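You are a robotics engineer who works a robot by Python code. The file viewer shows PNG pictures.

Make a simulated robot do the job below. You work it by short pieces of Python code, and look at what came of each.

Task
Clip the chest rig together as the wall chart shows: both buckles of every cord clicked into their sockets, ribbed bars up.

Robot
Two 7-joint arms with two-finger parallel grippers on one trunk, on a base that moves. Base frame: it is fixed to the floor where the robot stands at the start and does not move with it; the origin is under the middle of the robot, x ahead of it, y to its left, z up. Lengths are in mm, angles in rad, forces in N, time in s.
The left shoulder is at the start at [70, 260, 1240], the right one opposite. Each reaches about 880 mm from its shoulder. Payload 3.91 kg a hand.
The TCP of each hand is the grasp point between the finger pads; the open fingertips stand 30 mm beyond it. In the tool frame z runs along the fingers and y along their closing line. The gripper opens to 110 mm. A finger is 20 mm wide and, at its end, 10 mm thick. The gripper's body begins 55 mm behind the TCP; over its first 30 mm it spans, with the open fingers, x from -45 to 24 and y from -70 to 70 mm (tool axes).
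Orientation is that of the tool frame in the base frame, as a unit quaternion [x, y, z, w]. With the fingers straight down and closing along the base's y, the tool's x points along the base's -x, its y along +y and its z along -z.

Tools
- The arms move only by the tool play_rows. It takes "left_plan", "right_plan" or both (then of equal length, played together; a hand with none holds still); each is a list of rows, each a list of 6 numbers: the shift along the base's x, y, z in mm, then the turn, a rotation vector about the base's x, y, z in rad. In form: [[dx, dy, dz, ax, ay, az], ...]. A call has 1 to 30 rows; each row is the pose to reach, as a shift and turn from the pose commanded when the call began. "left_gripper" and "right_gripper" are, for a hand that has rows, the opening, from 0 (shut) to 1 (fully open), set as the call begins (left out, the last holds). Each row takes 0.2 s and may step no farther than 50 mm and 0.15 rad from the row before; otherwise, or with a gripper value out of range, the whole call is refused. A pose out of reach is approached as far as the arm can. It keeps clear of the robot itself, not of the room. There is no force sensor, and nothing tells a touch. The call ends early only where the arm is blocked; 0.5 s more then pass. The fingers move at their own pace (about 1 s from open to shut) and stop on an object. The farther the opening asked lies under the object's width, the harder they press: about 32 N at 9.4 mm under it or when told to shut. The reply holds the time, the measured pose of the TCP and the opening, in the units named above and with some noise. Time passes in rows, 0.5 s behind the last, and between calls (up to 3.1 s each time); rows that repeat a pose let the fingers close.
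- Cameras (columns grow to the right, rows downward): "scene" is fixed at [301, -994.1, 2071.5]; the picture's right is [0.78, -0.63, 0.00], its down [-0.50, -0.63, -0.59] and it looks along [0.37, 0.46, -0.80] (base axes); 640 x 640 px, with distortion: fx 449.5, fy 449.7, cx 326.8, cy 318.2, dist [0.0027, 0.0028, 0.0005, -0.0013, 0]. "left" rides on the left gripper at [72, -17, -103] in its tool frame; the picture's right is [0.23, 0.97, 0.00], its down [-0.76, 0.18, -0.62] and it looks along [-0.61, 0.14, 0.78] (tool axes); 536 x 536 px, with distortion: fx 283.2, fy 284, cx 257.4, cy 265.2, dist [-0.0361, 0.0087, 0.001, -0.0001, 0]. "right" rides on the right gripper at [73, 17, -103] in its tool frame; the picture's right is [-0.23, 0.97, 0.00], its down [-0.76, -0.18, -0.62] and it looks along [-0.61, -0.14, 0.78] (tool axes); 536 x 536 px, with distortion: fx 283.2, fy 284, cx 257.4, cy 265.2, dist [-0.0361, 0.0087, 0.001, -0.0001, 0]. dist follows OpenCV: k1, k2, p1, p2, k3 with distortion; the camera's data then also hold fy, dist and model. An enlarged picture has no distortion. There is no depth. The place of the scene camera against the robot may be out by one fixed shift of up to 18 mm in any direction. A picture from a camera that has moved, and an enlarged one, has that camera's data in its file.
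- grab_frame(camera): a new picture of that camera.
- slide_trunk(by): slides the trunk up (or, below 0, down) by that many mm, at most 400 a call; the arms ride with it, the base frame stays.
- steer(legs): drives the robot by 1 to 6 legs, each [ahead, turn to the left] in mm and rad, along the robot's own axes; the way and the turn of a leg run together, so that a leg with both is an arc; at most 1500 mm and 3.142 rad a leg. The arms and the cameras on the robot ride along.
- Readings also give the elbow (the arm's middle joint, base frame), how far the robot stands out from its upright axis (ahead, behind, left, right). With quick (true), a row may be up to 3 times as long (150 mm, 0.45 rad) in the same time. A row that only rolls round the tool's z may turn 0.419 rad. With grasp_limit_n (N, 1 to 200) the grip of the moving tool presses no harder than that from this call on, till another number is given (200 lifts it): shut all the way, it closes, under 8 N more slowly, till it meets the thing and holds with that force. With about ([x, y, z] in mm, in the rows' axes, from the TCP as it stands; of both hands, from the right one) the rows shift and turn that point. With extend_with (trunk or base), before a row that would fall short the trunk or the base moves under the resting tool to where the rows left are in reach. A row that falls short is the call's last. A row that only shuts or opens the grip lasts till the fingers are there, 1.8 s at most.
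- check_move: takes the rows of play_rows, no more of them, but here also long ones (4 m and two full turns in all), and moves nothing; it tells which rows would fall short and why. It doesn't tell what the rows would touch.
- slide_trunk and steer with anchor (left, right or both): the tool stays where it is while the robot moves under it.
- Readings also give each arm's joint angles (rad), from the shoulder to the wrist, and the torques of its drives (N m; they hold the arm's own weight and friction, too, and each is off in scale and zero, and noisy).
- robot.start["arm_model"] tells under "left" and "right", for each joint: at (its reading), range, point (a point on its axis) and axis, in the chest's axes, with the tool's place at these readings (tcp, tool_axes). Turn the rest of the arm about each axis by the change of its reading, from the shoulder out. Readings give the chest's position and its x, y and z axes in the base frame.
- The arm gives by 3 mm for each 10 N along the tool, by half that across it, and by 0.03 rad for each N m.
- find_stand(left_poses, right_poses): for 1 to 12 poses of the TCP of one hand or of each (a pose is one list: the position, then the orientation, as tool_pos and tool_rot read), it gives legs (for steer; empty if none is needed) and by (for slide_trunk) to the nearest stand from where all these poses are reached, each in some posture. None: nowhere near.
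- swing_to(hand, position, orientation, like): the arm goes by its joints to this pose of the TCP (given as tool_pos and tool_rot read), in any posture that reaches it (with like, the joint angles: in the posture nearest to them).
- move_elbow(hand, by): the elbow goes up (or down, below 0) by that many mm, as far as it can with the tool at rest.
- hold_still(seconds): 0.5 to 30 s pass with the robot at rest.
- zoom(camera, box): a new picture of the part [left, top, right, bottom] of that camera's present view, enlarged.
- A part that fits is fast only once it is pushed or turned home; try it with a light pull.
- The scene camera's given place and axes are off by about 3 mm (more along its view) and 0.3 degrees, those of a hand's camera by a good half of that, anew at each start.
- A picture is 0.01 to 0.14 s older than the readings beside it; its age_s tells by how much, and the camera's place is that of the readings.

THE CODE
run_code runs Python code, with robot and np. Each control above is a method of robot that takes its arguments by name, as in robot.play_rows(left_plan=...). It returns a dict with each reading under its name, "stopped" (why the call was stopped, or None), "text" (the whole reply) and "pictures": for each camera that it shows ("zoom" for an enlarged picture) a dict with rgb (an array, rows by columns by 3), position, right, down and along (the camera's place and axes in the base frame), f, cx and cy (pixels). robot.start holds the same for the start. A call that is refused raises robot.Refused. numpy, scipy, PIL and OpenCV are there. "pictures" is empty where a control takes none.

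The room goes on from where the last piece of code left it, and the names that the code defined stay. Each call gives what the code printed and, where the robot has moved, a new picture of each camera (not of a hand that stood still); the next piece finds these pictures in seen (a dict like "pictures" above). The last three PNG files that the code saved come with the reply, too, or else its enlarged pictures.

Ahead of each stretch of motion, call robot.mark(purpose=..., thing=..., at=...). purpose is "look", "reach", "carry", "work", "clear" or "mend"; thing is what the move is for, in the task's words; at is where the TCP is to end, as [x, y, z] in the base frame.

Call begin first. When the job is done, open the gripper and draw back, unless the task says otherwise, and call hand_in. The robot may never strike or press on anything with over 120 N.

Request:
begin()

```text
The code runs in /workdir/runs/start0.
clock: 0.0
left_tool_pos: [390.5, 490.7, 1181.4]
left_tool_rot: [0.001, 1.0, 0.0, 0.0]
left_grip_width: 110.0
left_joint angles: [-0.227, 2.227, 0.332, 1.986, -1.321, 0.595, 2.25]
left_joint torques: [15.63, 11.96, 6.58, -4.71, -0.1, 0.19, -0.01]
left_elbow: [151.1, 554.2, 1465.7]
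right_tool_pos: [342.1, -181.5, 1190.7]
right_tool_rot: [0.0, 1.0, 0.001, 0.001]
right_grip_width: 110.1
right_joint angles: [2.309, 0.552, -1.583, 2.414, -1.309, 0.689, -2.759]
right_joint torques: [14.56, -2.39, 6.58, -3.8, -0.09, 0.02, 0.07]
right_elbow: [320.7, -433.7, 1466.9]
trunk travel left (down, up): [-750.0, 190.0]
robot x, y, heading: [-0.7, -1.9, -0.0]
stands out: [445.0, 284.0, 638.0, 494.0]
chest position: [-0.7, -0.2, 1240.7]
chest axes: [[1.0, 0.0, -0.0001], [0.0, 1.0, -0.0001], [0.0001, 0.0001, 1.0]]
at 0 s; pictures: scene, right, left
```

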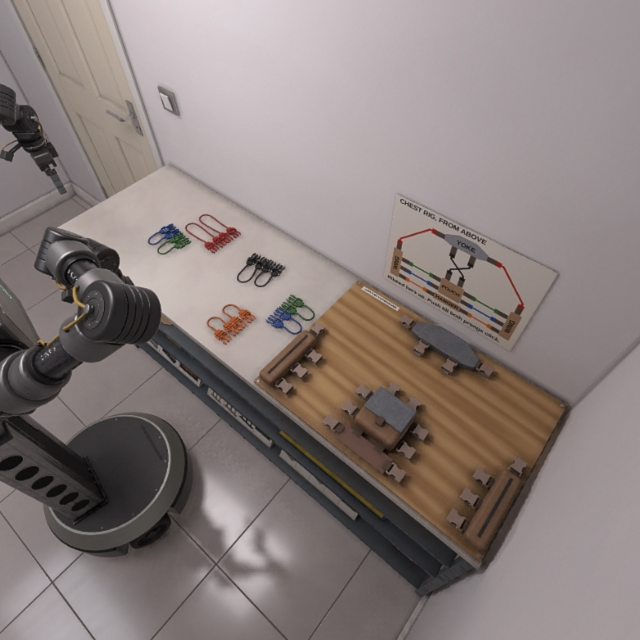

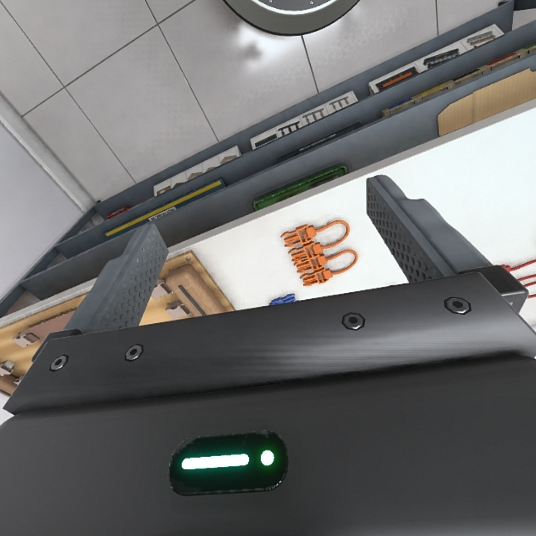

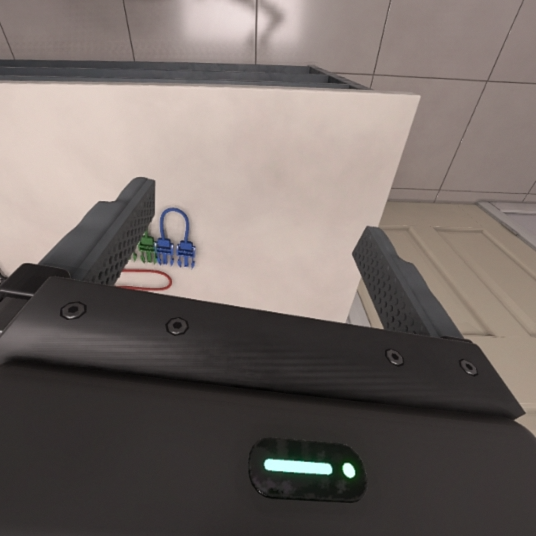

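```python
import cv2, json
from PIL import Image
print(robot.start.keys())
print(json.dumps(robot.start['arm_model'], default=str))
def save(pic,name): Image.fromarray(pic['rgb']).save(name)
Z={}
for n,b in dict(chart=[375,180,565,370], rig=[250,270,570,590], cords=[135,180,335,380]).items():
    r=robot.zoom(camera='scene',box=b); Z[n]=r['pictures']['zoom']; save(Z[n],n+'.png')
    print({k:v for k,v in Z[n].items() if k!='rgb'}, Z[n]['rgb'].shape)
print({k:{a:b for a,b in v.items() if a!='rgb'} for k,v in robot.start['pictures'].items()})
```

```text
dict_keys(['stopped', 'text', 'clock', 'left_tool_pos', 'left_tool_rot', 'left_grip_width', 'left_joint angles', 'left_joint torques', 'left_elbow', 'right_tool_pos', 'right_tool_rot', 'right_grip_width', 'right_joint angles', 'right_joint torques', 'right_elbow', 'trunk travel left (down, up)', 'robot x, y, heading', 'stands out', 'chest position', 'chest axes', 'pictures', 'arm_model'])
{"left": {"at": [-0.22707, 2.22756, 0.33161, 1.98566, -1.32104, 0.59428, 2.25043], "range": [[-1.15192, 2.96706], [-0.40143, 2.56563], [-2.56563, 2.56563], [0.03491, 2.51327], [-1.46608, 1.46608], [-2.00713, 2.00713], [-3.00197, 3.00197]], "point": [[69.8, 187.6, 0.1], [69.8, 260.0, 0.1], [85.4, 349.9, 67.7], [152.2, 553.5, 226.4], [363.5, 457.2, 196.4], [390.8, 491.0, 132.1], [390.8, 491.0, 77.1]], "axis": [[0.0, -1.0, -0.0001], [0.9744, 0.0, -0.2249], [-0.1373, -0.7919, -0.595], [0.1488, 0.5773, -0.8028], [-0.5203, -0.6447, -0.5601], [-0.778, 0.6283, -0.0003], [-0.0004, 0.0001, 1.0]], "slides": [false, false, false, false, false, false, false], "tcp": [390.8, 491.0, -57.9], "tool_axes": [[-1.0, -0.0004, -0.0004], [-0.0004, 1.0, -0.0001], [0.0004, -0.0001, -1.0]]}, "right": {"at": [2.30837, 0.55205, -1.58284, 2.41309, -1.30847, 0.68888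, -2.76006], "range": [[-1.15192, 2.96706], [-0.40143, 2.56563], [-2.56563, 2.56563], [0.03491, 2.51327], [-1.46608, 1.46608], [-2.00713, 2.00713], [-3.00197, 3.00197]], "point": [[69.8, -187.9, 0.1], [69.8, -260.3, 0.1], [141.4, -319.8, 65.1], [320.5, -432.4, 227.4], [294.8, -201.2, 201.1], [340.7, -182.7, 141.4], [340.8, -182.5, 86.4]], "axis": [[0.0, -1.0, -0.0001], [0.6726, 0.0001, -0.74], [0.63, -0.5246, 0.5726], [-0.6679, 0.0102, 0.7442], [0.7151, 0.2861, 0.6378], [-0.3725, 0.928, 0.0014], [0.002, 0.0023, -1.0]], "slides": [false, false, false, false, false, false, false], "tcp": [341.1, -182.2, -48.6], "tool_axes": [[-1.0, -0.0002, -0.002], [-0.0002, 1.0, 0.0023], [0.002, 0.0023, -1.0]]}}
{'position': array([ 301. , -994.1, 2071.5]), 'right': array([ 0.7782, -0.628 ,  0.    ]), 'down': array([-0.5048, -0.6255, -0.5949]), 'along': array([ 0.3736,  0.463 , -0.8038]), 'f': 1512.0, 'cx': -162.3, 'cy': 465.3, 'age_s': 0.038} (640, 640, 3)
{'position': array([ 301. , -994.1, 2071.5]), 'right': array([ 0.7782, -0.628 ,  0.    ]), 'down': array([-0.5048, -0.6255, -0.5949]), 'along': array([ 0.3736,  0.463 , -0.8038]), 'f': 898.4, 'cx': 153.3, 'cy': 97.2, 'age_s': 0.038} (640, 640, 3)
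{'position': array([ 301. , -994.1, 2071.5]), 'right': array([ 0.7782, -0.628 ,  0.    ]), 'down': array([-0.5048, -0.6255, -0.5949]), 'along': array([ 0.3736,  0.463 , -0.8038]), 'f': 1438.5, 'cx': 612.9, 'cy': 442.1, 'age_s': 0.038} (640, 640, 3)
{'scene': {'position': array([ 301. , -994.1, 2071.5]), 'right': array([ 0.7782, -0.628 ,  0.    ]), 'down': array([-0.5048, -0.6255, -0.5949]), 'along': array([ 0.3736,  0.463 , -0.8038]), 'f': 449.5, 'cx': 326.8, 'cy': 318.2, 'fy': 449.7, 'dist': array([ 0.0027,  0.0028,  0.0005, -0.0013,  0.    ]), 'model': 'radial', 'age_s': 0.038}, 'right': {'position': array([ 266.7, -164.6, 1294.5]), 'right': array([0.228 , 0.9737, 0.0031]), 'down': array([ 0.7601, -0.18  ,  0.6243]), 'along': array([ 0.6084, -0.1399, -0.7812]), 'f': 283.2, 'cx': 257.4, 'cy': 265.2, 'fy': 284.0, 'dist': array([-0.0361,  0.0087,  0.001 , -0.0001,  0.    ]), 'model': 'radial', 'age_s': 0.051}, 'left': {'position': array([ 316.9,  474.7, 1284.6]), 'right': array([-0.2279,  0.9737, -0.0011]), 'down': array([0.7612, 0.1788, 0.6234]), 'along': array([ 0.6072,  0.1412, -0.7818]), 'f': 283.2, 'cx': 257.4, 'cy': 265.2, 'fy': 284.0, 'dist': array([-0.0361,  0.0087,  0.001 , -0.0001,  0.    ]), 'model': 'radial', 'age_s': 0.043}}
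at 0 s; pictures: chart.png, rig.png, cords.png
```

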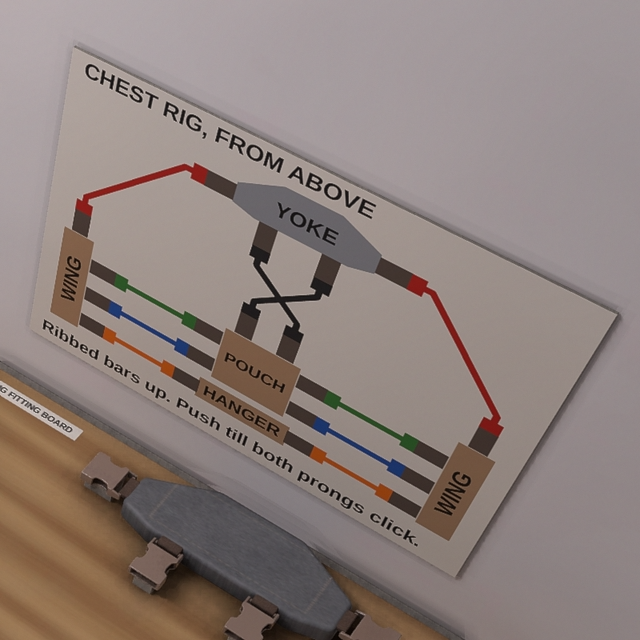

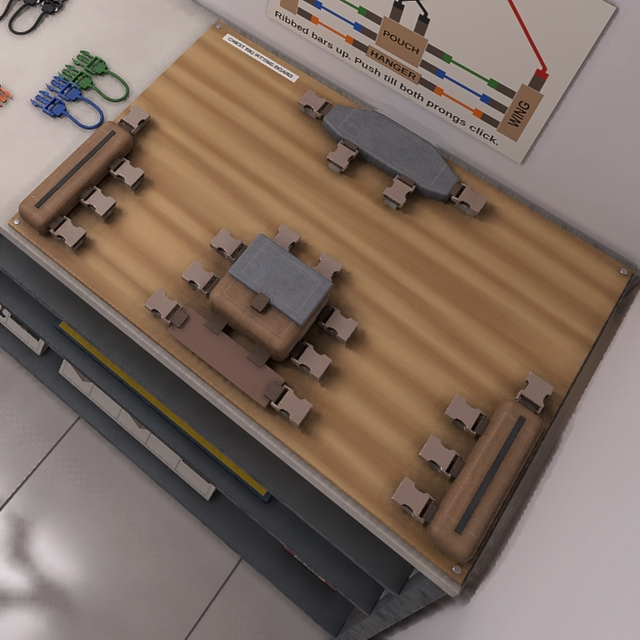

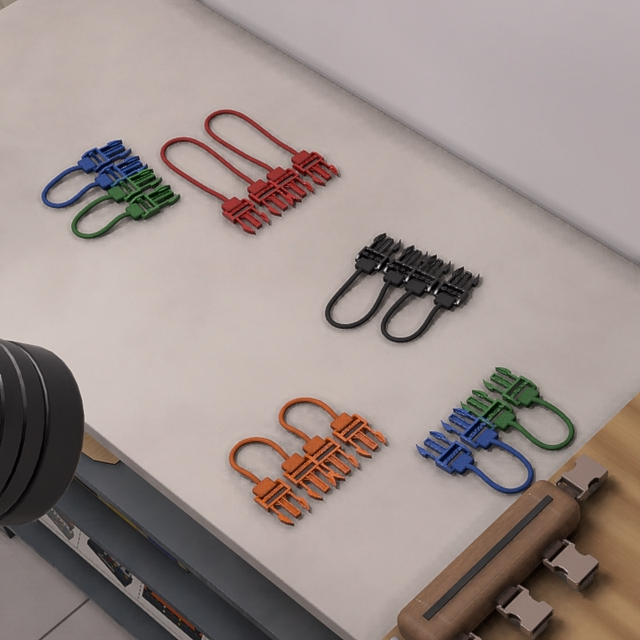

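```python
def zoom(cam,b,n):
    r=robot.zoom(camera=cam,box=b); p=r['pictures']['zoom']; Z[n]=p; save(p,n+'.png'); return p
zoom('scene',[195,290,275,370],'z_orange');
zoom('scene',[255,280,335,360],'z_gb');
zoom('right',[270,205,370,305],'zr_orange');
```

```text
at 0 s; pictures: z_orange.png, z_gb.png, zr_orange.png
```

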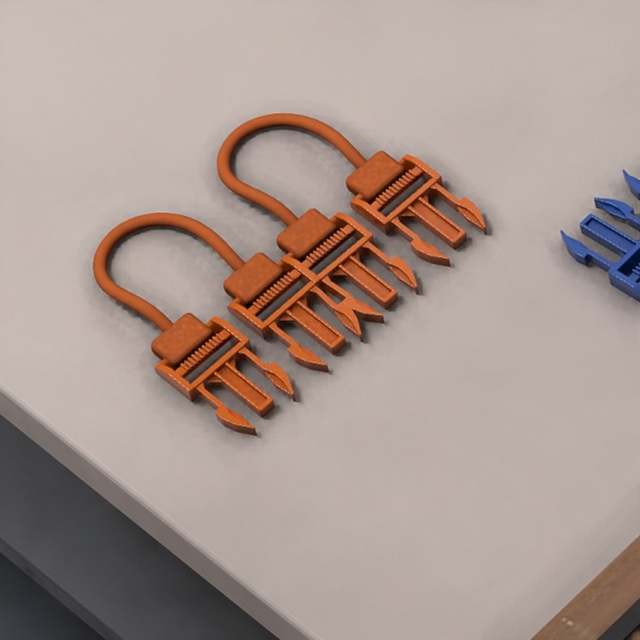

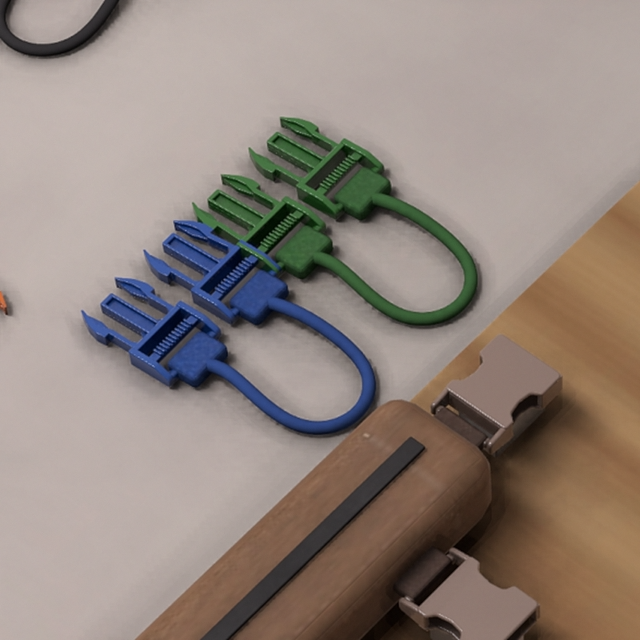

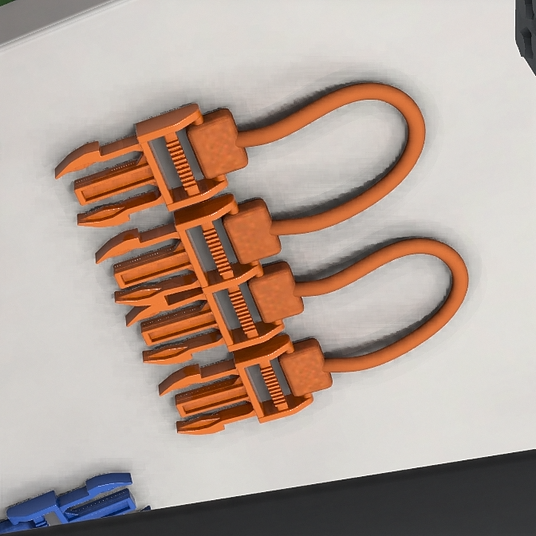

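```python
from scipy.spatial.transform import Rotation as Rot
def ray(p,u,v):
    if 'dist' in p:
        K=np.array([[p['f'],0,p['cx']],[0,p.get('fy',p['f']),p['cy']],[0,0,1.]])
        x,y=cv2.undistortPoints(np.array([[[u,v]]],float),K,np.array(p['dist'],float))[0,0]
    else:
        x,y=(u-p['cx'])/p['f'],(v-p['cy'])/p['f']
    d=x*np.array(p['right'])+y*np.array(p['down'])+np.array(p['along'])
    return np.array(p['position'],float),d/np.linalg.norm(d)
def onz(p,u,v,z):
    o,d=ray(p,u,v); return o+d*(z-o[2])/d[2]
def proj(p,P):
    P=np.atleast_2d(np.array(P,float))-p['position']
    x=P@p['right'];y=P@p['down'];z=P@p['along']
    x=x/z;y=y/z
    if 'dist' in p:
        k1,k2,p1,p2,k3=p['dist'];r2=x*x+y*y;k=1+k1*r2+k2*r2**2+k3*r2**3
        x,y=x*k+2*p1*x*y+p2*(r2+2*x*x), y*k+p1*(r2+2*y*y)+2*p2*x*y
    return np.stack([x*p['f']+p['cx'],y*p.get('fy',p['f'])+p['cy']],-1)
def tri(obs):
    A=np.zeros((3,3));b=np.zeros(3);R=[]
    for p,u,v in obs:
        o,d=ray(p,u,v);M=np.eye(3)-np.outer(d,d);A+=M;b+=M@o;R.append((o,d))
    X=np.linalg.solve(A,b)
    return X,[float(np.linalg.norm(np.cross(X-o,d))) for o,d in R]
np.set_printoptions(precision=2,suppress=True,linewidth=160)
for a,b in [((182,339),(217,144)),((254,277),(253,230)),((307,231),(278,288)),((375,175),(306,364)),((256,434),(55,176)),((486,232),(177,432))]:
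    print(tri([(Z['z_orange'],*a),(Z['zr_orange'],*b)]))
zoom('scene',[135,205,205,275],'z_gb2');
zoom('left',[115,190,215,290],'zl_gb2');
zoom('scene',[315,375,435,495],'z_pouch');
```

```text
(array([ 544.6 , -131.01,  875.76]), [2.9272998530500955, 2.9272998530501497])
(array([ 583.39, -122.35,  874.26]), [3.5162090842670857, 3.5162090842673175])
(array([ 612.68, -115.49,  872.49]), [4.26627902264171, 4.266279022641705])
(array([ 650.53, -108.46,  872.35]), [4.193609141803336, 4.193609141803552])
(array([ 545.55, -185.59,  872.3 ]), [1.583644495125756, 1.5836444951256756])
(array([ 671.64, -160.39,  872.17]), [2.3274663124167048, 2.327466312416637])
at 0 s; pictures: z_gb2.png, zl_gb2.png, z_pouch.png
```

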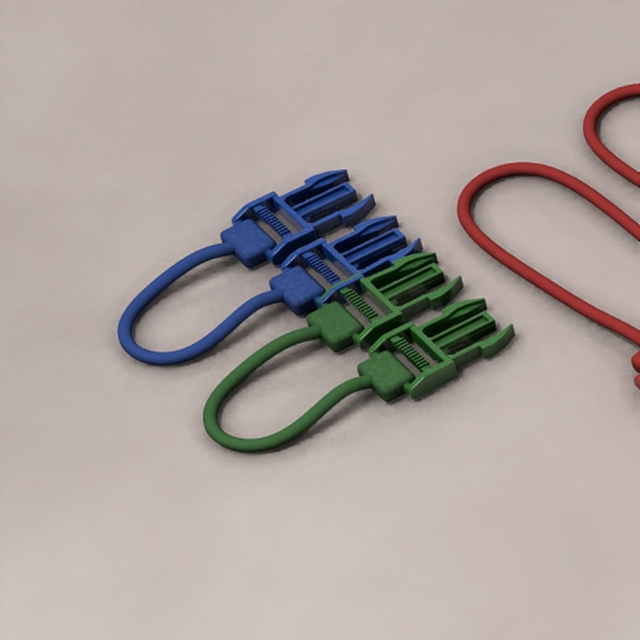

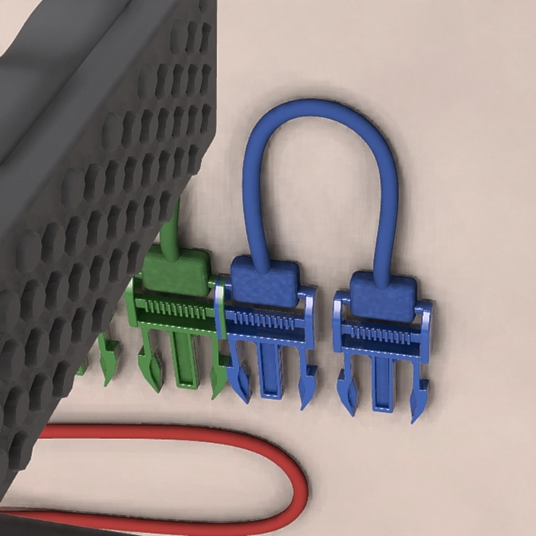

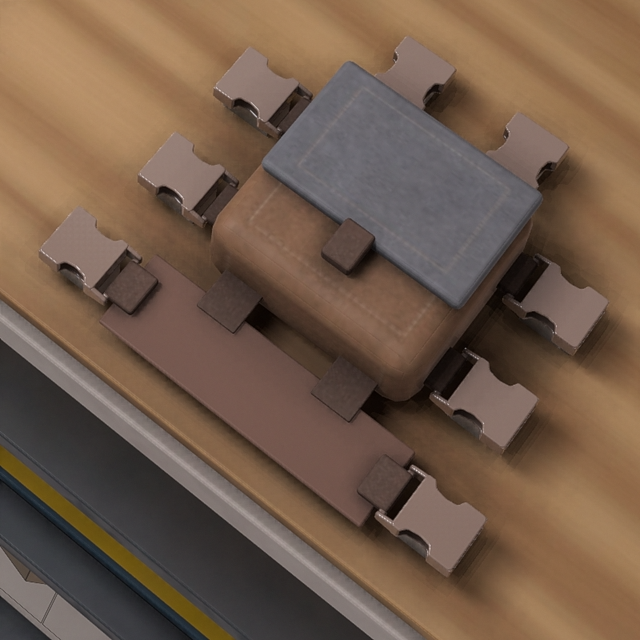

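```python
def rect(p,x0,x1,y0,y1,z,s=2.0,grid=None,off=(0,0,0)):
    # top-down: up = +x, left = +y
    H=int((x1-x0)*s);W=int((y1-y0)*s)
    X=x1-(np.arange(H)+0.5)/s;Y=y1-(np.arange(W)+0.5)/s
    XX,YY=np.meshgrid(X,Y,indexing='ij')
    P=np.stack([XX,YY,np.full_like(XX,z)],-1).reshape(-1,3)-np.array(off)
    uv=proj(p,P).reshape(H,W,2).astype(np.float32)
    im=cv2.remap(p['rgb'],uv[...,0],uv[...,1],cv2.INTER_CUBIC)
    h,w=p['rgb'].shape[:2]
    m=(uv[...,0]>1)&(uv[...,0]<w-2)&(uv[...,1]>1)&(uv[...,1]<h-2)&(((P-p['position'])@p['along']).reshape(H,W)>0)
    im[~m]=0
    return im,m
def gridon(im,x0,x1,y0,y1,s,g):
    im=im.copy()
    for x in np.arange(np.ceil(x0/g)*g,x1,g):
        r=int((x1-x)*s);cv2.line(im,(0,r),(im.shape[1],r),(0,255,255),1) if False else None
        for y in np.arange(np.ceil(y0/g)*g,y1,g):
            c=int((y1-y)*s);cv2.drawMarker(im,(c,r),(0,255,255),cv2.MARKER_CROSS,6,1)
        cv2.putText(im,str(int(x)),(2,r+4),0,0.4,(255,255,0),1)
    for y in np.arange(np.ceil(y0/g)*g,y1,g):
        c=int((y1-y)*s);cv2.putText(im,str(int(y)),(c-14,12),0,0.4,(255,255,0),1)
    return im
def tiles(boxes):
    return [robot.zoom(camera='scene',box=b)['pictures']['zoom'] for b in boxes]
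def mosaic(ps,x0,x1,y0,y1,z,s,off=(0,0,0)):
    out=None
    for p in ps:
        im,m=rect(p,x0,x1,y0,y1,z,s,off=off)
        if out is None: out=im
        else: out[m]=im[m]
    return out
boxes=[[u,v,u+130,v+130] for u,v in [(60,150),(130,160),(130,250),(200,190),(200,280),(250,320),(320,270),(320,360),(400,290),(400,380),(440,350),(420,450),(330,420),(440,420)]]
T0=tiles(boxes)
S0=robot.start['pictures']['scene']
im=mosaic([S0]+T0,430,1080,-250,650,872,1.4);Image.fromarray(gridon(im,430,1080,-250,650,1.4,50)).save('m1.png')
im=mosaic([S0]+T0,430,1080,-1200,-200,895,1.4);Image.fromarray(gridon(im,430,1080,-1200,-200,1.4,50)).save('m2.png')
```

```text
at 0 s; pictures: m1.png, m2.png
```

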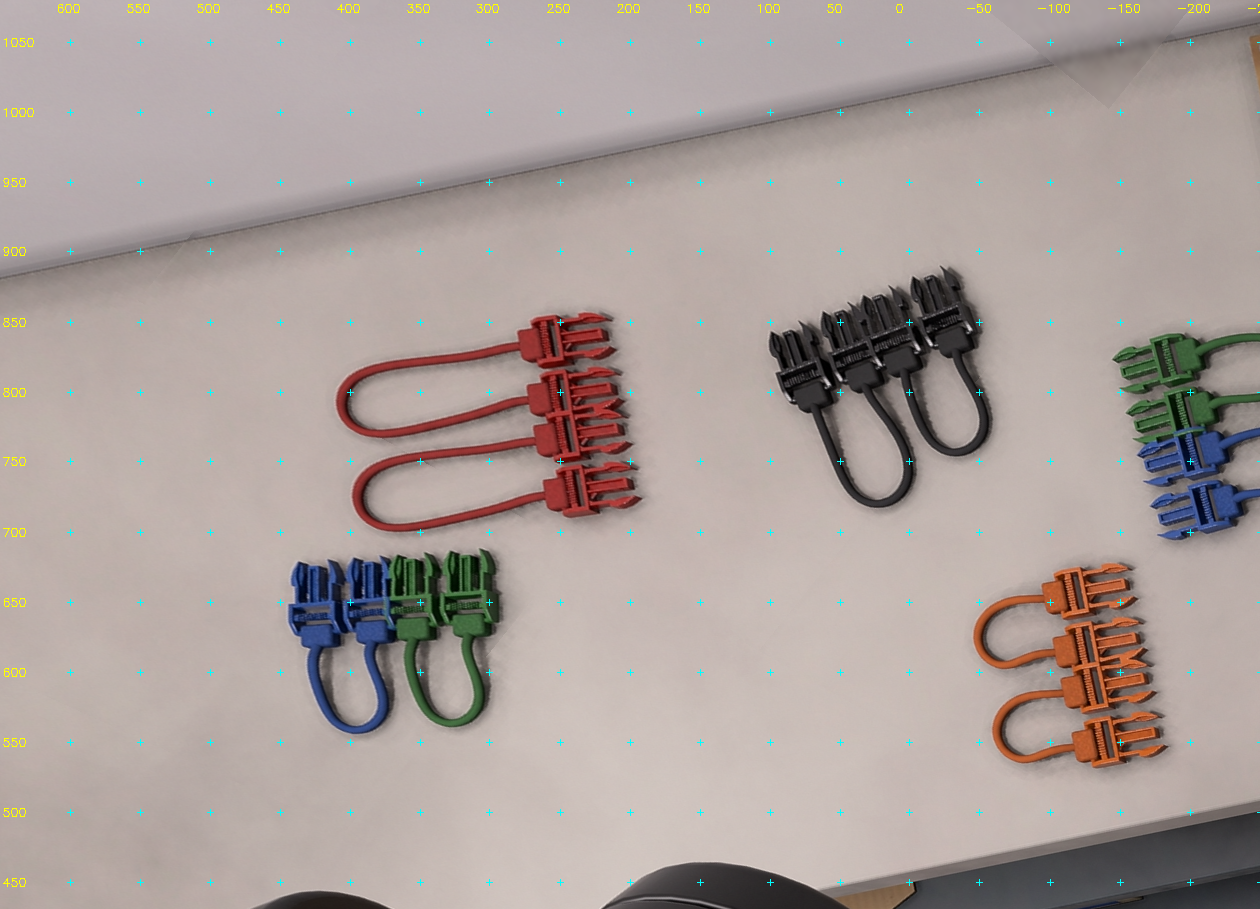

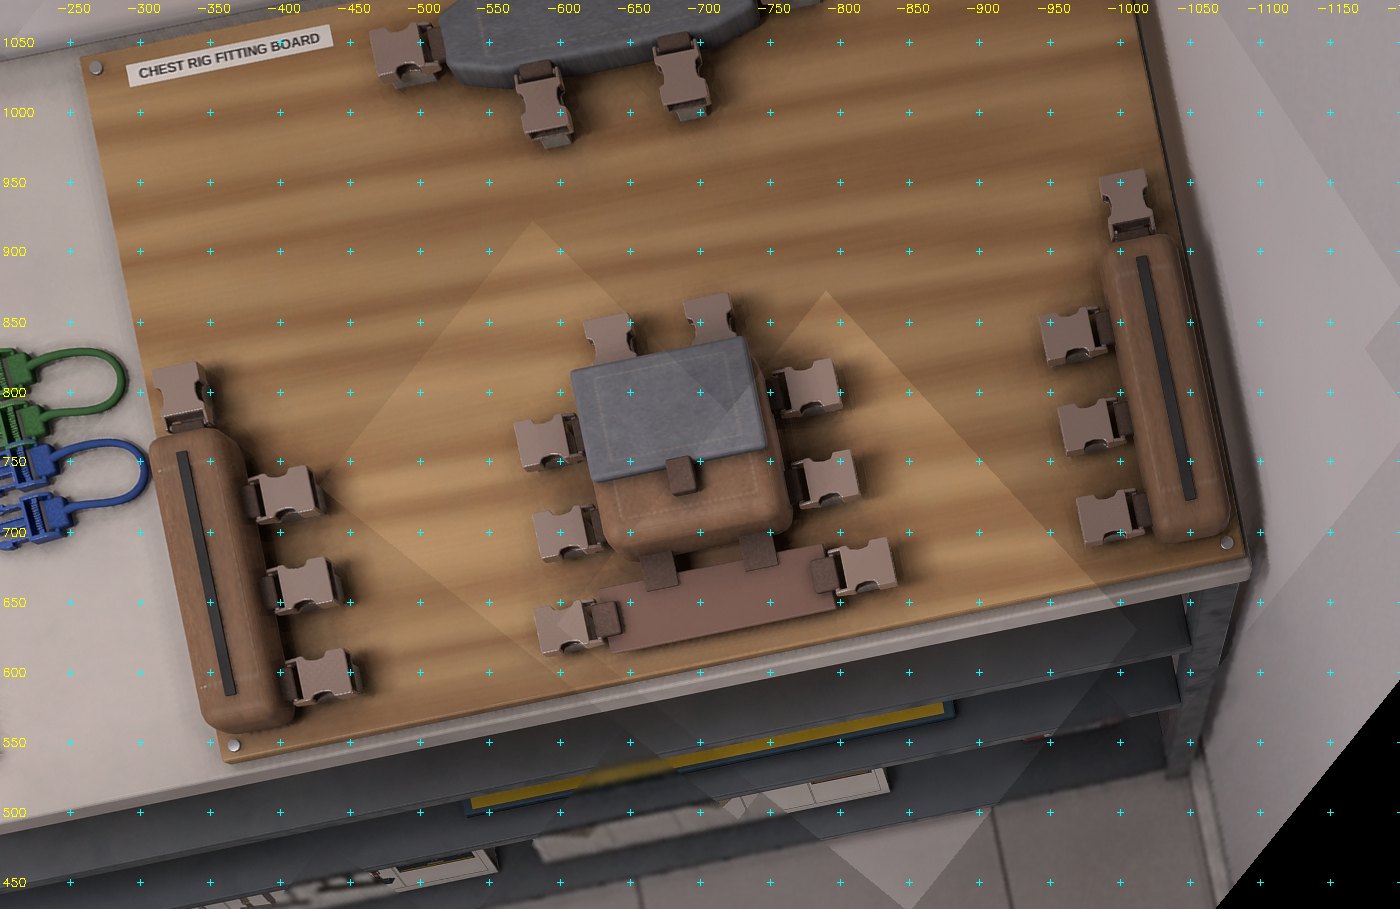

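```python
im,_=rect(Z['zl_gb2'],540,700,330,470,872,6);Image.fromarray(gridon(im,540,700,330,470,6,10)).save('m1.png')
zoom('right',[130,255,230,355],'zr_wing');
zoom('scene',[395,305,505,415],'z_yoke');
```

```text
at 0 s; pictures: m1.png, zr_wing.png, z_yoke.png
```

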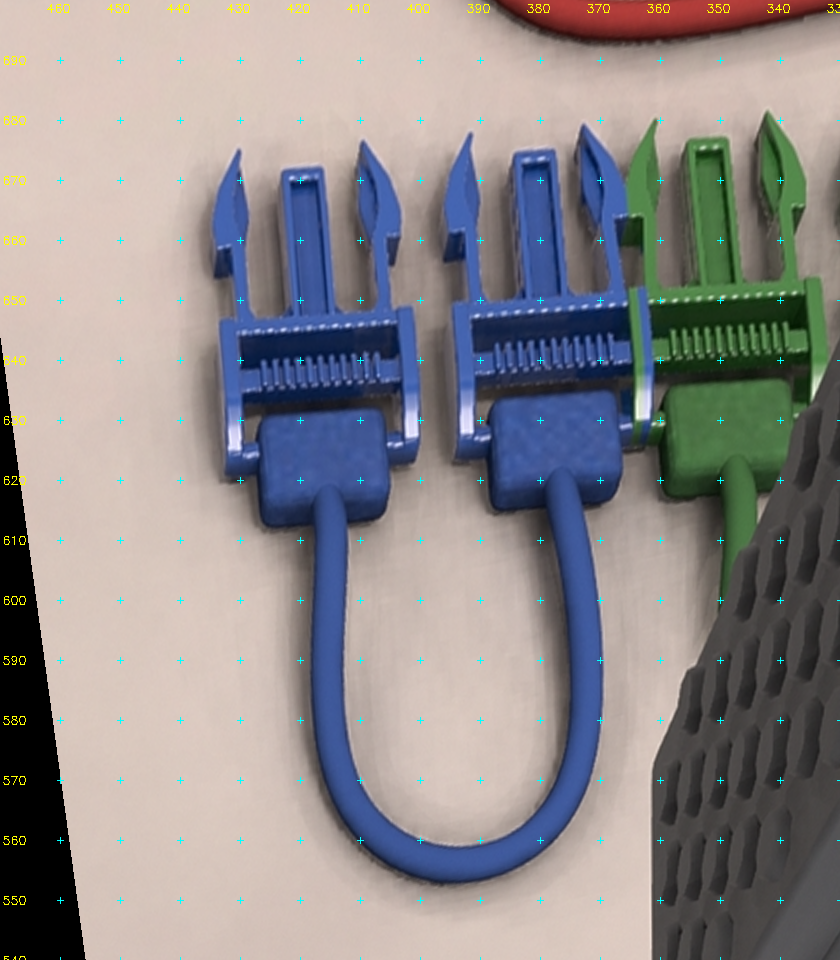

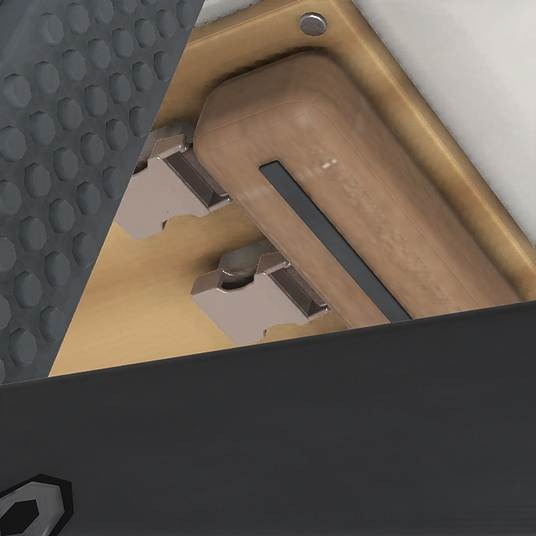

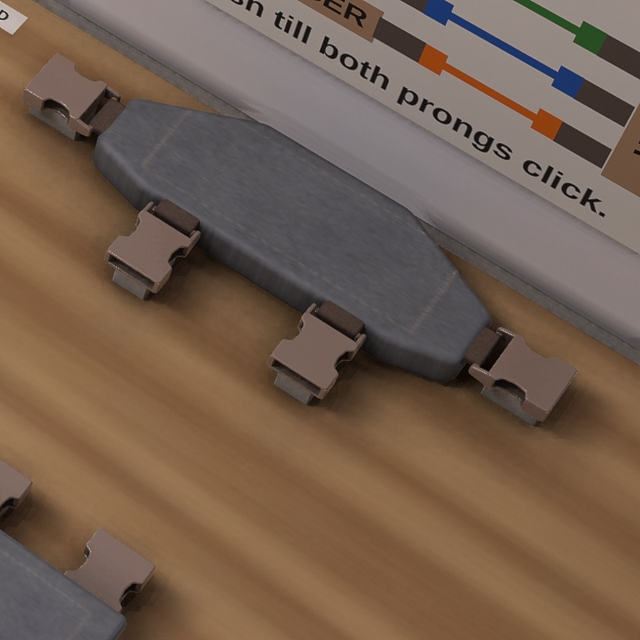

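```python
zoom('scene',[0,85,125,210],'z_lh');
zoom('scene',[240,310,340,410],'z_lw');
zoom('scene',[430,440,550,560],'z_rw');
L0=robot.start['pictures']['left'];R0=robot.start['pictures']['right']
def tool_of(r,h): return np.array(r[h+'_tool_pos']),Rot.from_quat(r[h+'_tool_rot']).as_matrix()
p,R=tool_of(robot.start,'left')
def in_tool(pic,p,R,u,v,axis,val):
    o,d=ray(pic,u,v);o=R.T@(o-p);d=R.T@d;return o+d*(val-o[axis])/d[axis]
for uv in [(47,279),(490,340),(0,362),(525,413)]: print(uv,in_tool(L0,p,R,*uv,0,24),in_tool(L0,p,R,*uv,2,-55))
for uv in [(155,180),(137,178),(367,226),(379,228),(154,214),(352,255)]: print(uv,in_tool(L0,p,R,*uv,2,30))
```

```text
(47, 279) [ 24.   -51.58 -57.72] [ 21.04 -53.7  -55.  ]
(490, 340) [ 24.    64.73 -53.87] [ 25.14  62.87 -55.  ]
(0, 362) [ 24.   -48.21 -77.52] [-19.47 -76.32 -55.  ]
(525, 413) [ 24.    58.34 -75.04] [-11.26 111.33 -55.  ]
(155, 180) [ 10.35 -52.8   30.  ]
(137, 178) [  9.43 -61.44  30.  ]
(367, 226) [10.47 59.94 30.  ]
(379, 228) [10.88 66.98 30.  ]
(154, 214) [ -8.8  -53.05  30.  ]
(352, 255) [-9.57 60.38 30.  ]
at 0 s; pictures: z_lh.png, z_lw.png, z_rw.png
```

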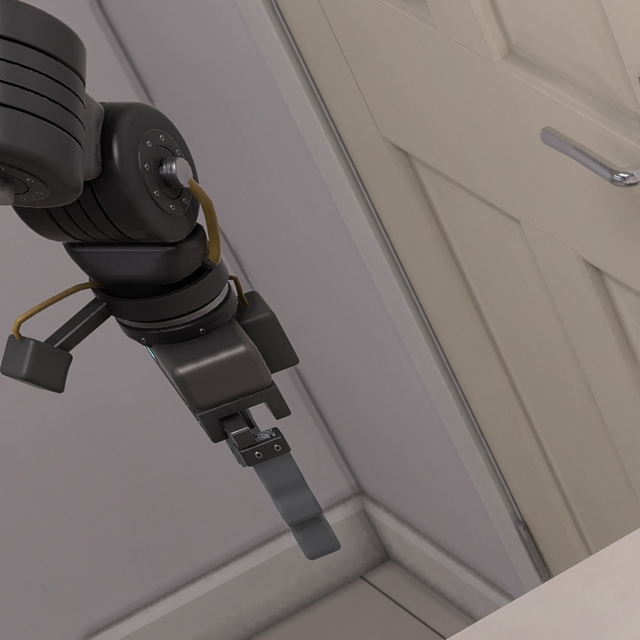

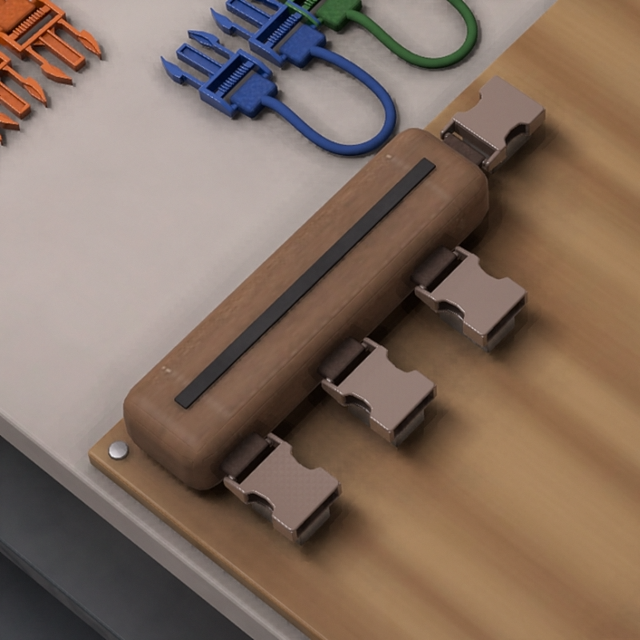

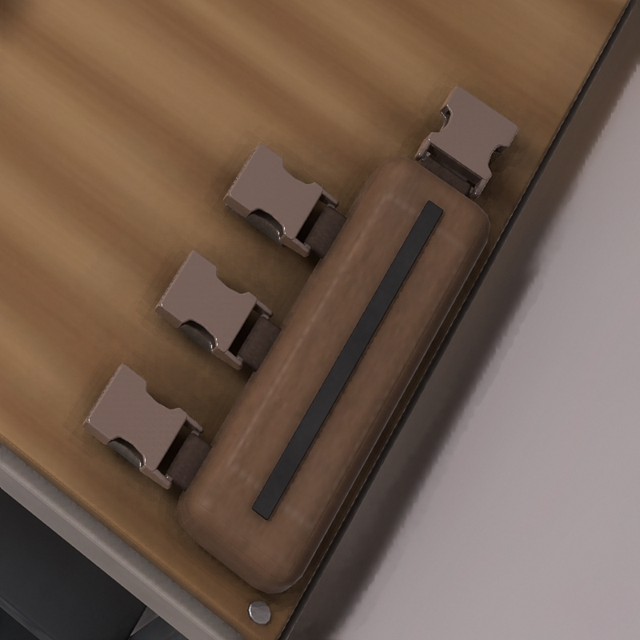

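```python
zoom('scene',[520,325,640,445],'z_corner');
zoom('scene',[370,520,490,640],'z_floor');
zoom('scene',[0,190,330,580],'z_robot');
```

```text
at 0 s; pictures: z_corner.png, z_floor.png, z_robot.png
```

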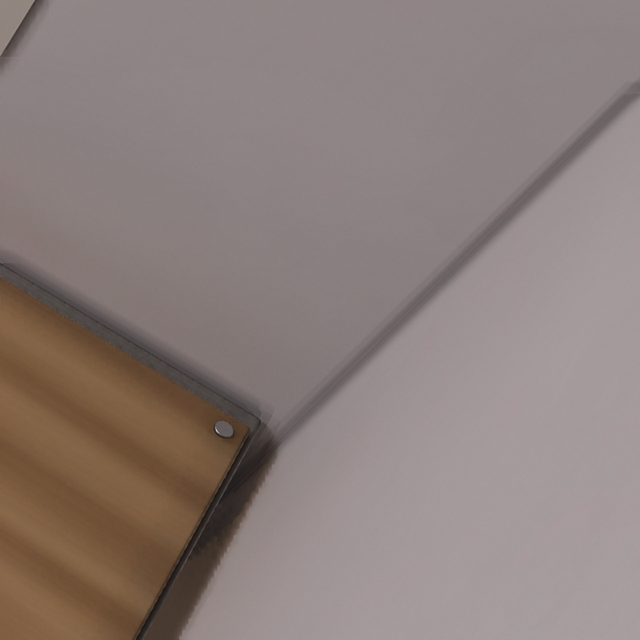

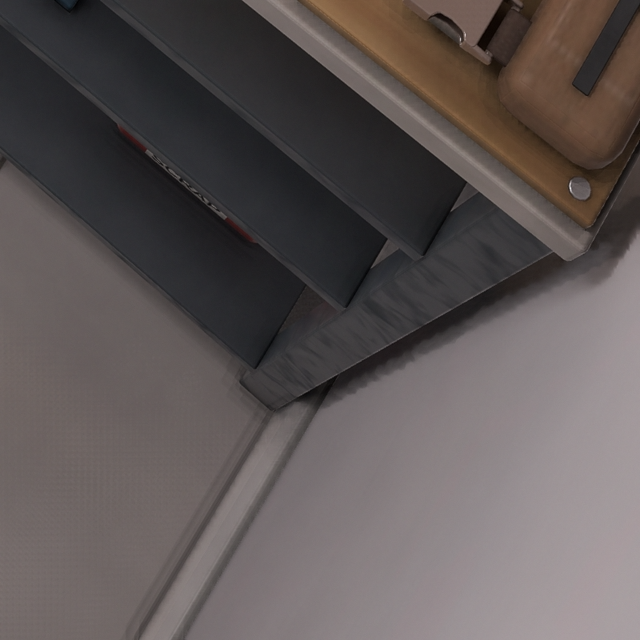

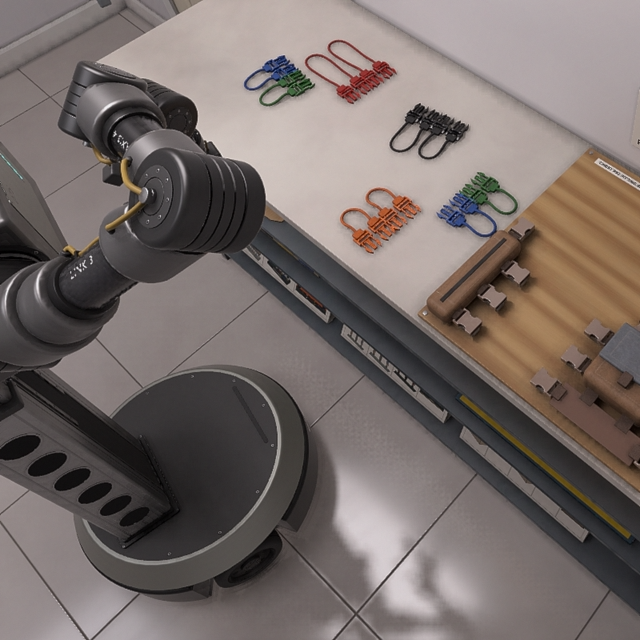

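```python
from scipy.optimize import least_squares
pairs=[(('z_orange',182,339),('zr_orange',217,144)),(('z_orange',254,277),('zr_orange',253,230)),(('z_orange',307,231),('zr_orange',278,288)),(('z_orange',375,175),('zr_orange',306,364)),
(('z_orange',256,434),('zr_orange',55,176)),(('z_orange',486,232),('zr_orange',177,432)),(('z_orange',294,399),('zr_orange',77,220)),(('z_orange',448,265),('zr_orange',159,391)),
(('z_gb2',246,239),('zl_gb2',384,300)),(('z_gb2',296,285),('zl_gb2',265,286)),(('z_gb2',335,320),('zl_gb2',177,277)),(('z_gb2',347,171),('zl_gb2',413,423)),(('z_gb2',373,196),('zl_gb2',352,416)),(('z_gb2',395,217),('zl_gb2',303,409)),
(('z_lw',117,449),('zr_wing',313,24)),(('z_lw',175,400),('zr_wing',278,161)),(('z_lw',187,408),('zr_wing',259,167))]
def shifted(p,s,rv=(0,0,0)):
    q=dict(p);q['position']=np.array(p['position'])+s
    M=Rot.from_rotvec(rv).as_matrix()
    for k in('right','down','along'):q[k]=M@np.array(p[k])
    return q
def res(x,ret=False):
    out=[];Ps=[]
    for (a,ua,va),(b,ub,vb) in pairs:
        o1,d1=ray(shifted(Z[a],x[:3],x[3:6]),ua,va);o2,d2=ray(Z[b],ub,vb)
        n=np.cross(d1,d2);n/=np.linalg.norm(n);out.append(n@(o1-o2)/2.0)
        Ps.append(tri([(shifted(Z[a],x[:3],x[3:6]),ua,va),(Z[b],ub,vb)])[0])
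    Ps=np.array(Ps)
    out.append((Ps[0:4,2].mean()-Ps[8:11,2].mean())/1.5)
    o,d=ray(shifted(Z['z_lh'],x[:3],x[3:6]),324,554);P=np.array([390.5,490.7-65,1151.4]);out+=list(np.cross(P-o,d)/1.5)
    out+=list(x[:3]/10)+list(x[3:6]/0.004)
    return (np.array(out),Ps) if ret else np.array(out)
s=least_squares(res,np.zeros(6),x_scale=[1,1,1,.001,.001,.001]);print(s.x[:3],s.x[3:]*1000);r,Ps=res(s.x,True);print(r);print(Ps)
SC=s.x.copy()
def sc(p): return shifted(p,SC[:3],SC[3:6])
```

```text
[ -1.5    1.46 -11.59] [-1.87 -0.89 -4.25]
[-0.36 -0.57 -1.07 -0.7   0.74  1.08  0.29  0.78  0.07 -0.05  0.07  0.34  0.43  0.35 -0.37 -0.04 -0.47 -0.66  0.47 -0.02  0.01 -0.15  0.15 -1.16 -0.47 -0.22
 -1.06]
[[ 549.68 -131.47  863.94]
 [ 588.54 -122.98  863.15]
 [ 617.83 -116.26  861.85]
 [ 655.61 -109.44  862.4 ]
 [ 550.04 -187.16  861.73]
 [ 676.17 -162.24  863.32]
 [ 570.26 -182.75  861.72]
 [ 654.8  -165.99  862.2 ]
 [ 629.74  415.38  863.3 ]
 [ 632.73  375.8   864.08]
 [ 635.62  346.78  864.11]
 [ 683.71  429.47  861.2 ]
 [ 684.75  407.6   861.9 ]
 [ 685.75  390.06  861.75]
 [ 551.47 -363.44  872.68]
 [ 578.16 -379.48  911.45]
 [ 579.56 -386.76  911.72]]
at 0 s; pictures: none, as the robot has not moved
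```

```python
A=onz(sc(Z['z_lw']),89,452,870);B=onz(sc(Z['z_floor']),590,224,870);C=onz(sc(Z['z_corner']),252,424,870)
print(A,B,C,np.linalg.norm(B-A),np.linalg.norm(C-B))
d=B-A;TH=np.arctan2(d[0],-d[1]);print(TH,np.degrees(TH),np.degrees(np.arctan2((C-B)[1],(C-B)[0])))
RB=Rot.from_euler('z',TH).as_matrix()
def b2t(P): return np.array(P,float)@RB
def t2b(P): return np.array(P,float)@RB.T
print(b2t(A),b2t(B),b2t(C))
print('table corner',b2t(onz(sc(Z['z_corner']),260,417,855)),b2t(onz(sc(Z['z_floor']),585,248,855)))
print('floor leg',b2t(onz(sc(Z['z_floor']),275,409,0)),b2t(onz(sc(Z['z_floor']),241,381,0)))
print('baseboard foot',b2t(onz(sc(Z['z_floor']),139,638,0)),b2t(onz(sc(Z['z_floor']),268,414,0)))
for z in (0,60,80,100,120): print('baseboard top',z,b2t(onz(sc(Z['z_floor']),184,638,z)),b2t(onz(sc(Z['z_floor']),325,392,z)))
for X in (995,1005,1020,1040):
  for uv in [(630,93),(450,272),(290,432)]:
    o,d=ray(sc(Z['z_corner']),*uv);o=b2t(o);d=b2t(d);print(X,o+d*(X-o[0])/d[0])
def totable(p):
    q=dict(p)
    for k in('position','right','down','along'):q[k]=b2t(p[k])
    return q
ps=[totable(sc(p)) for p in [S0]+T0+[Z[k] for k in('z_lw','z_rw','z_yoke','z_pouch')]]
im=mosaic(ps,430,1030,-1260,-420,897,1.7);Image.fromarray(gridon(im,430,1030,-1260,-420,1.7,50)).save('m2.png')
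im=mosaic(ps,430,1030,-480,360,862,1.7);Image.fromarray(gridon(im,430,1030,-480,360,1.7,50)).save('m1.png')
```

```text
[ 541.37 -354.89  870.  ] [  688.38 -1092.07   870.  ] [1200.09 -989.89  870.  ] 751.6966422745987 521.8101661446095
0.19684827371153343 11.278575288106898 11.291693918039066
[ 461.5  -453.91  870.  ] [  461.5  -1205.61   870.  ] [  983.31 -1205.49   870.  ]
table corner [ 1001.34 -1209.42   855.  ] [  456.12 -1210.63   855.  ]
floor leg [  470.22 -1212.23     0.  ] [  469.24 -1183.36     0.  ]
baseboard foot [  293.24 -1212.78     0.  ] [  464.29 -1209.97     0.  ]
baseboard top 0 [  313.3  -1237.05     0.  ] [  502.78 -1234.84     0.  ]
baseboard top 60 [  307.08 -1231.08    60.  ] [  491.03 -1228.93    60.  ]
baseboard top 80 [  305.   -1229.09    80.  ] [  487.12 -1226.96    80.  ]
baseboard top 100 [  302.93 -1227.1    100.  ] [  483.2 -1225.    100. ]
baseboard top 120 [  300.85 -1225.11   120.  ] [  479.29 -1223.03   120.  ]
995 [  995.   -1222.42  1197.93]
995 [  995.   -1222.94  1041.44]
995 [  995.   -1223.84   865.78]
1005 [ 1005.   -1224.55  1188.31]
1005 [ 1005.   -1225.08  1030.06]
1005 [ 1005.   -1225.98   852.45]
1020 [ 1020.   -1227.74  1173.87]
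1020 [ 1020.   -1228.27  1013.  ]
1020 [ 1020.   -1229.19   832.44]
1040 [ 1040.   -1231.99  1154.61]
1040 [ 1040.   -1232.54   990.26]
1040 [ 1040.   -1233.48   805.77]
at 0 s; pictures: m2.png, m1.png
```

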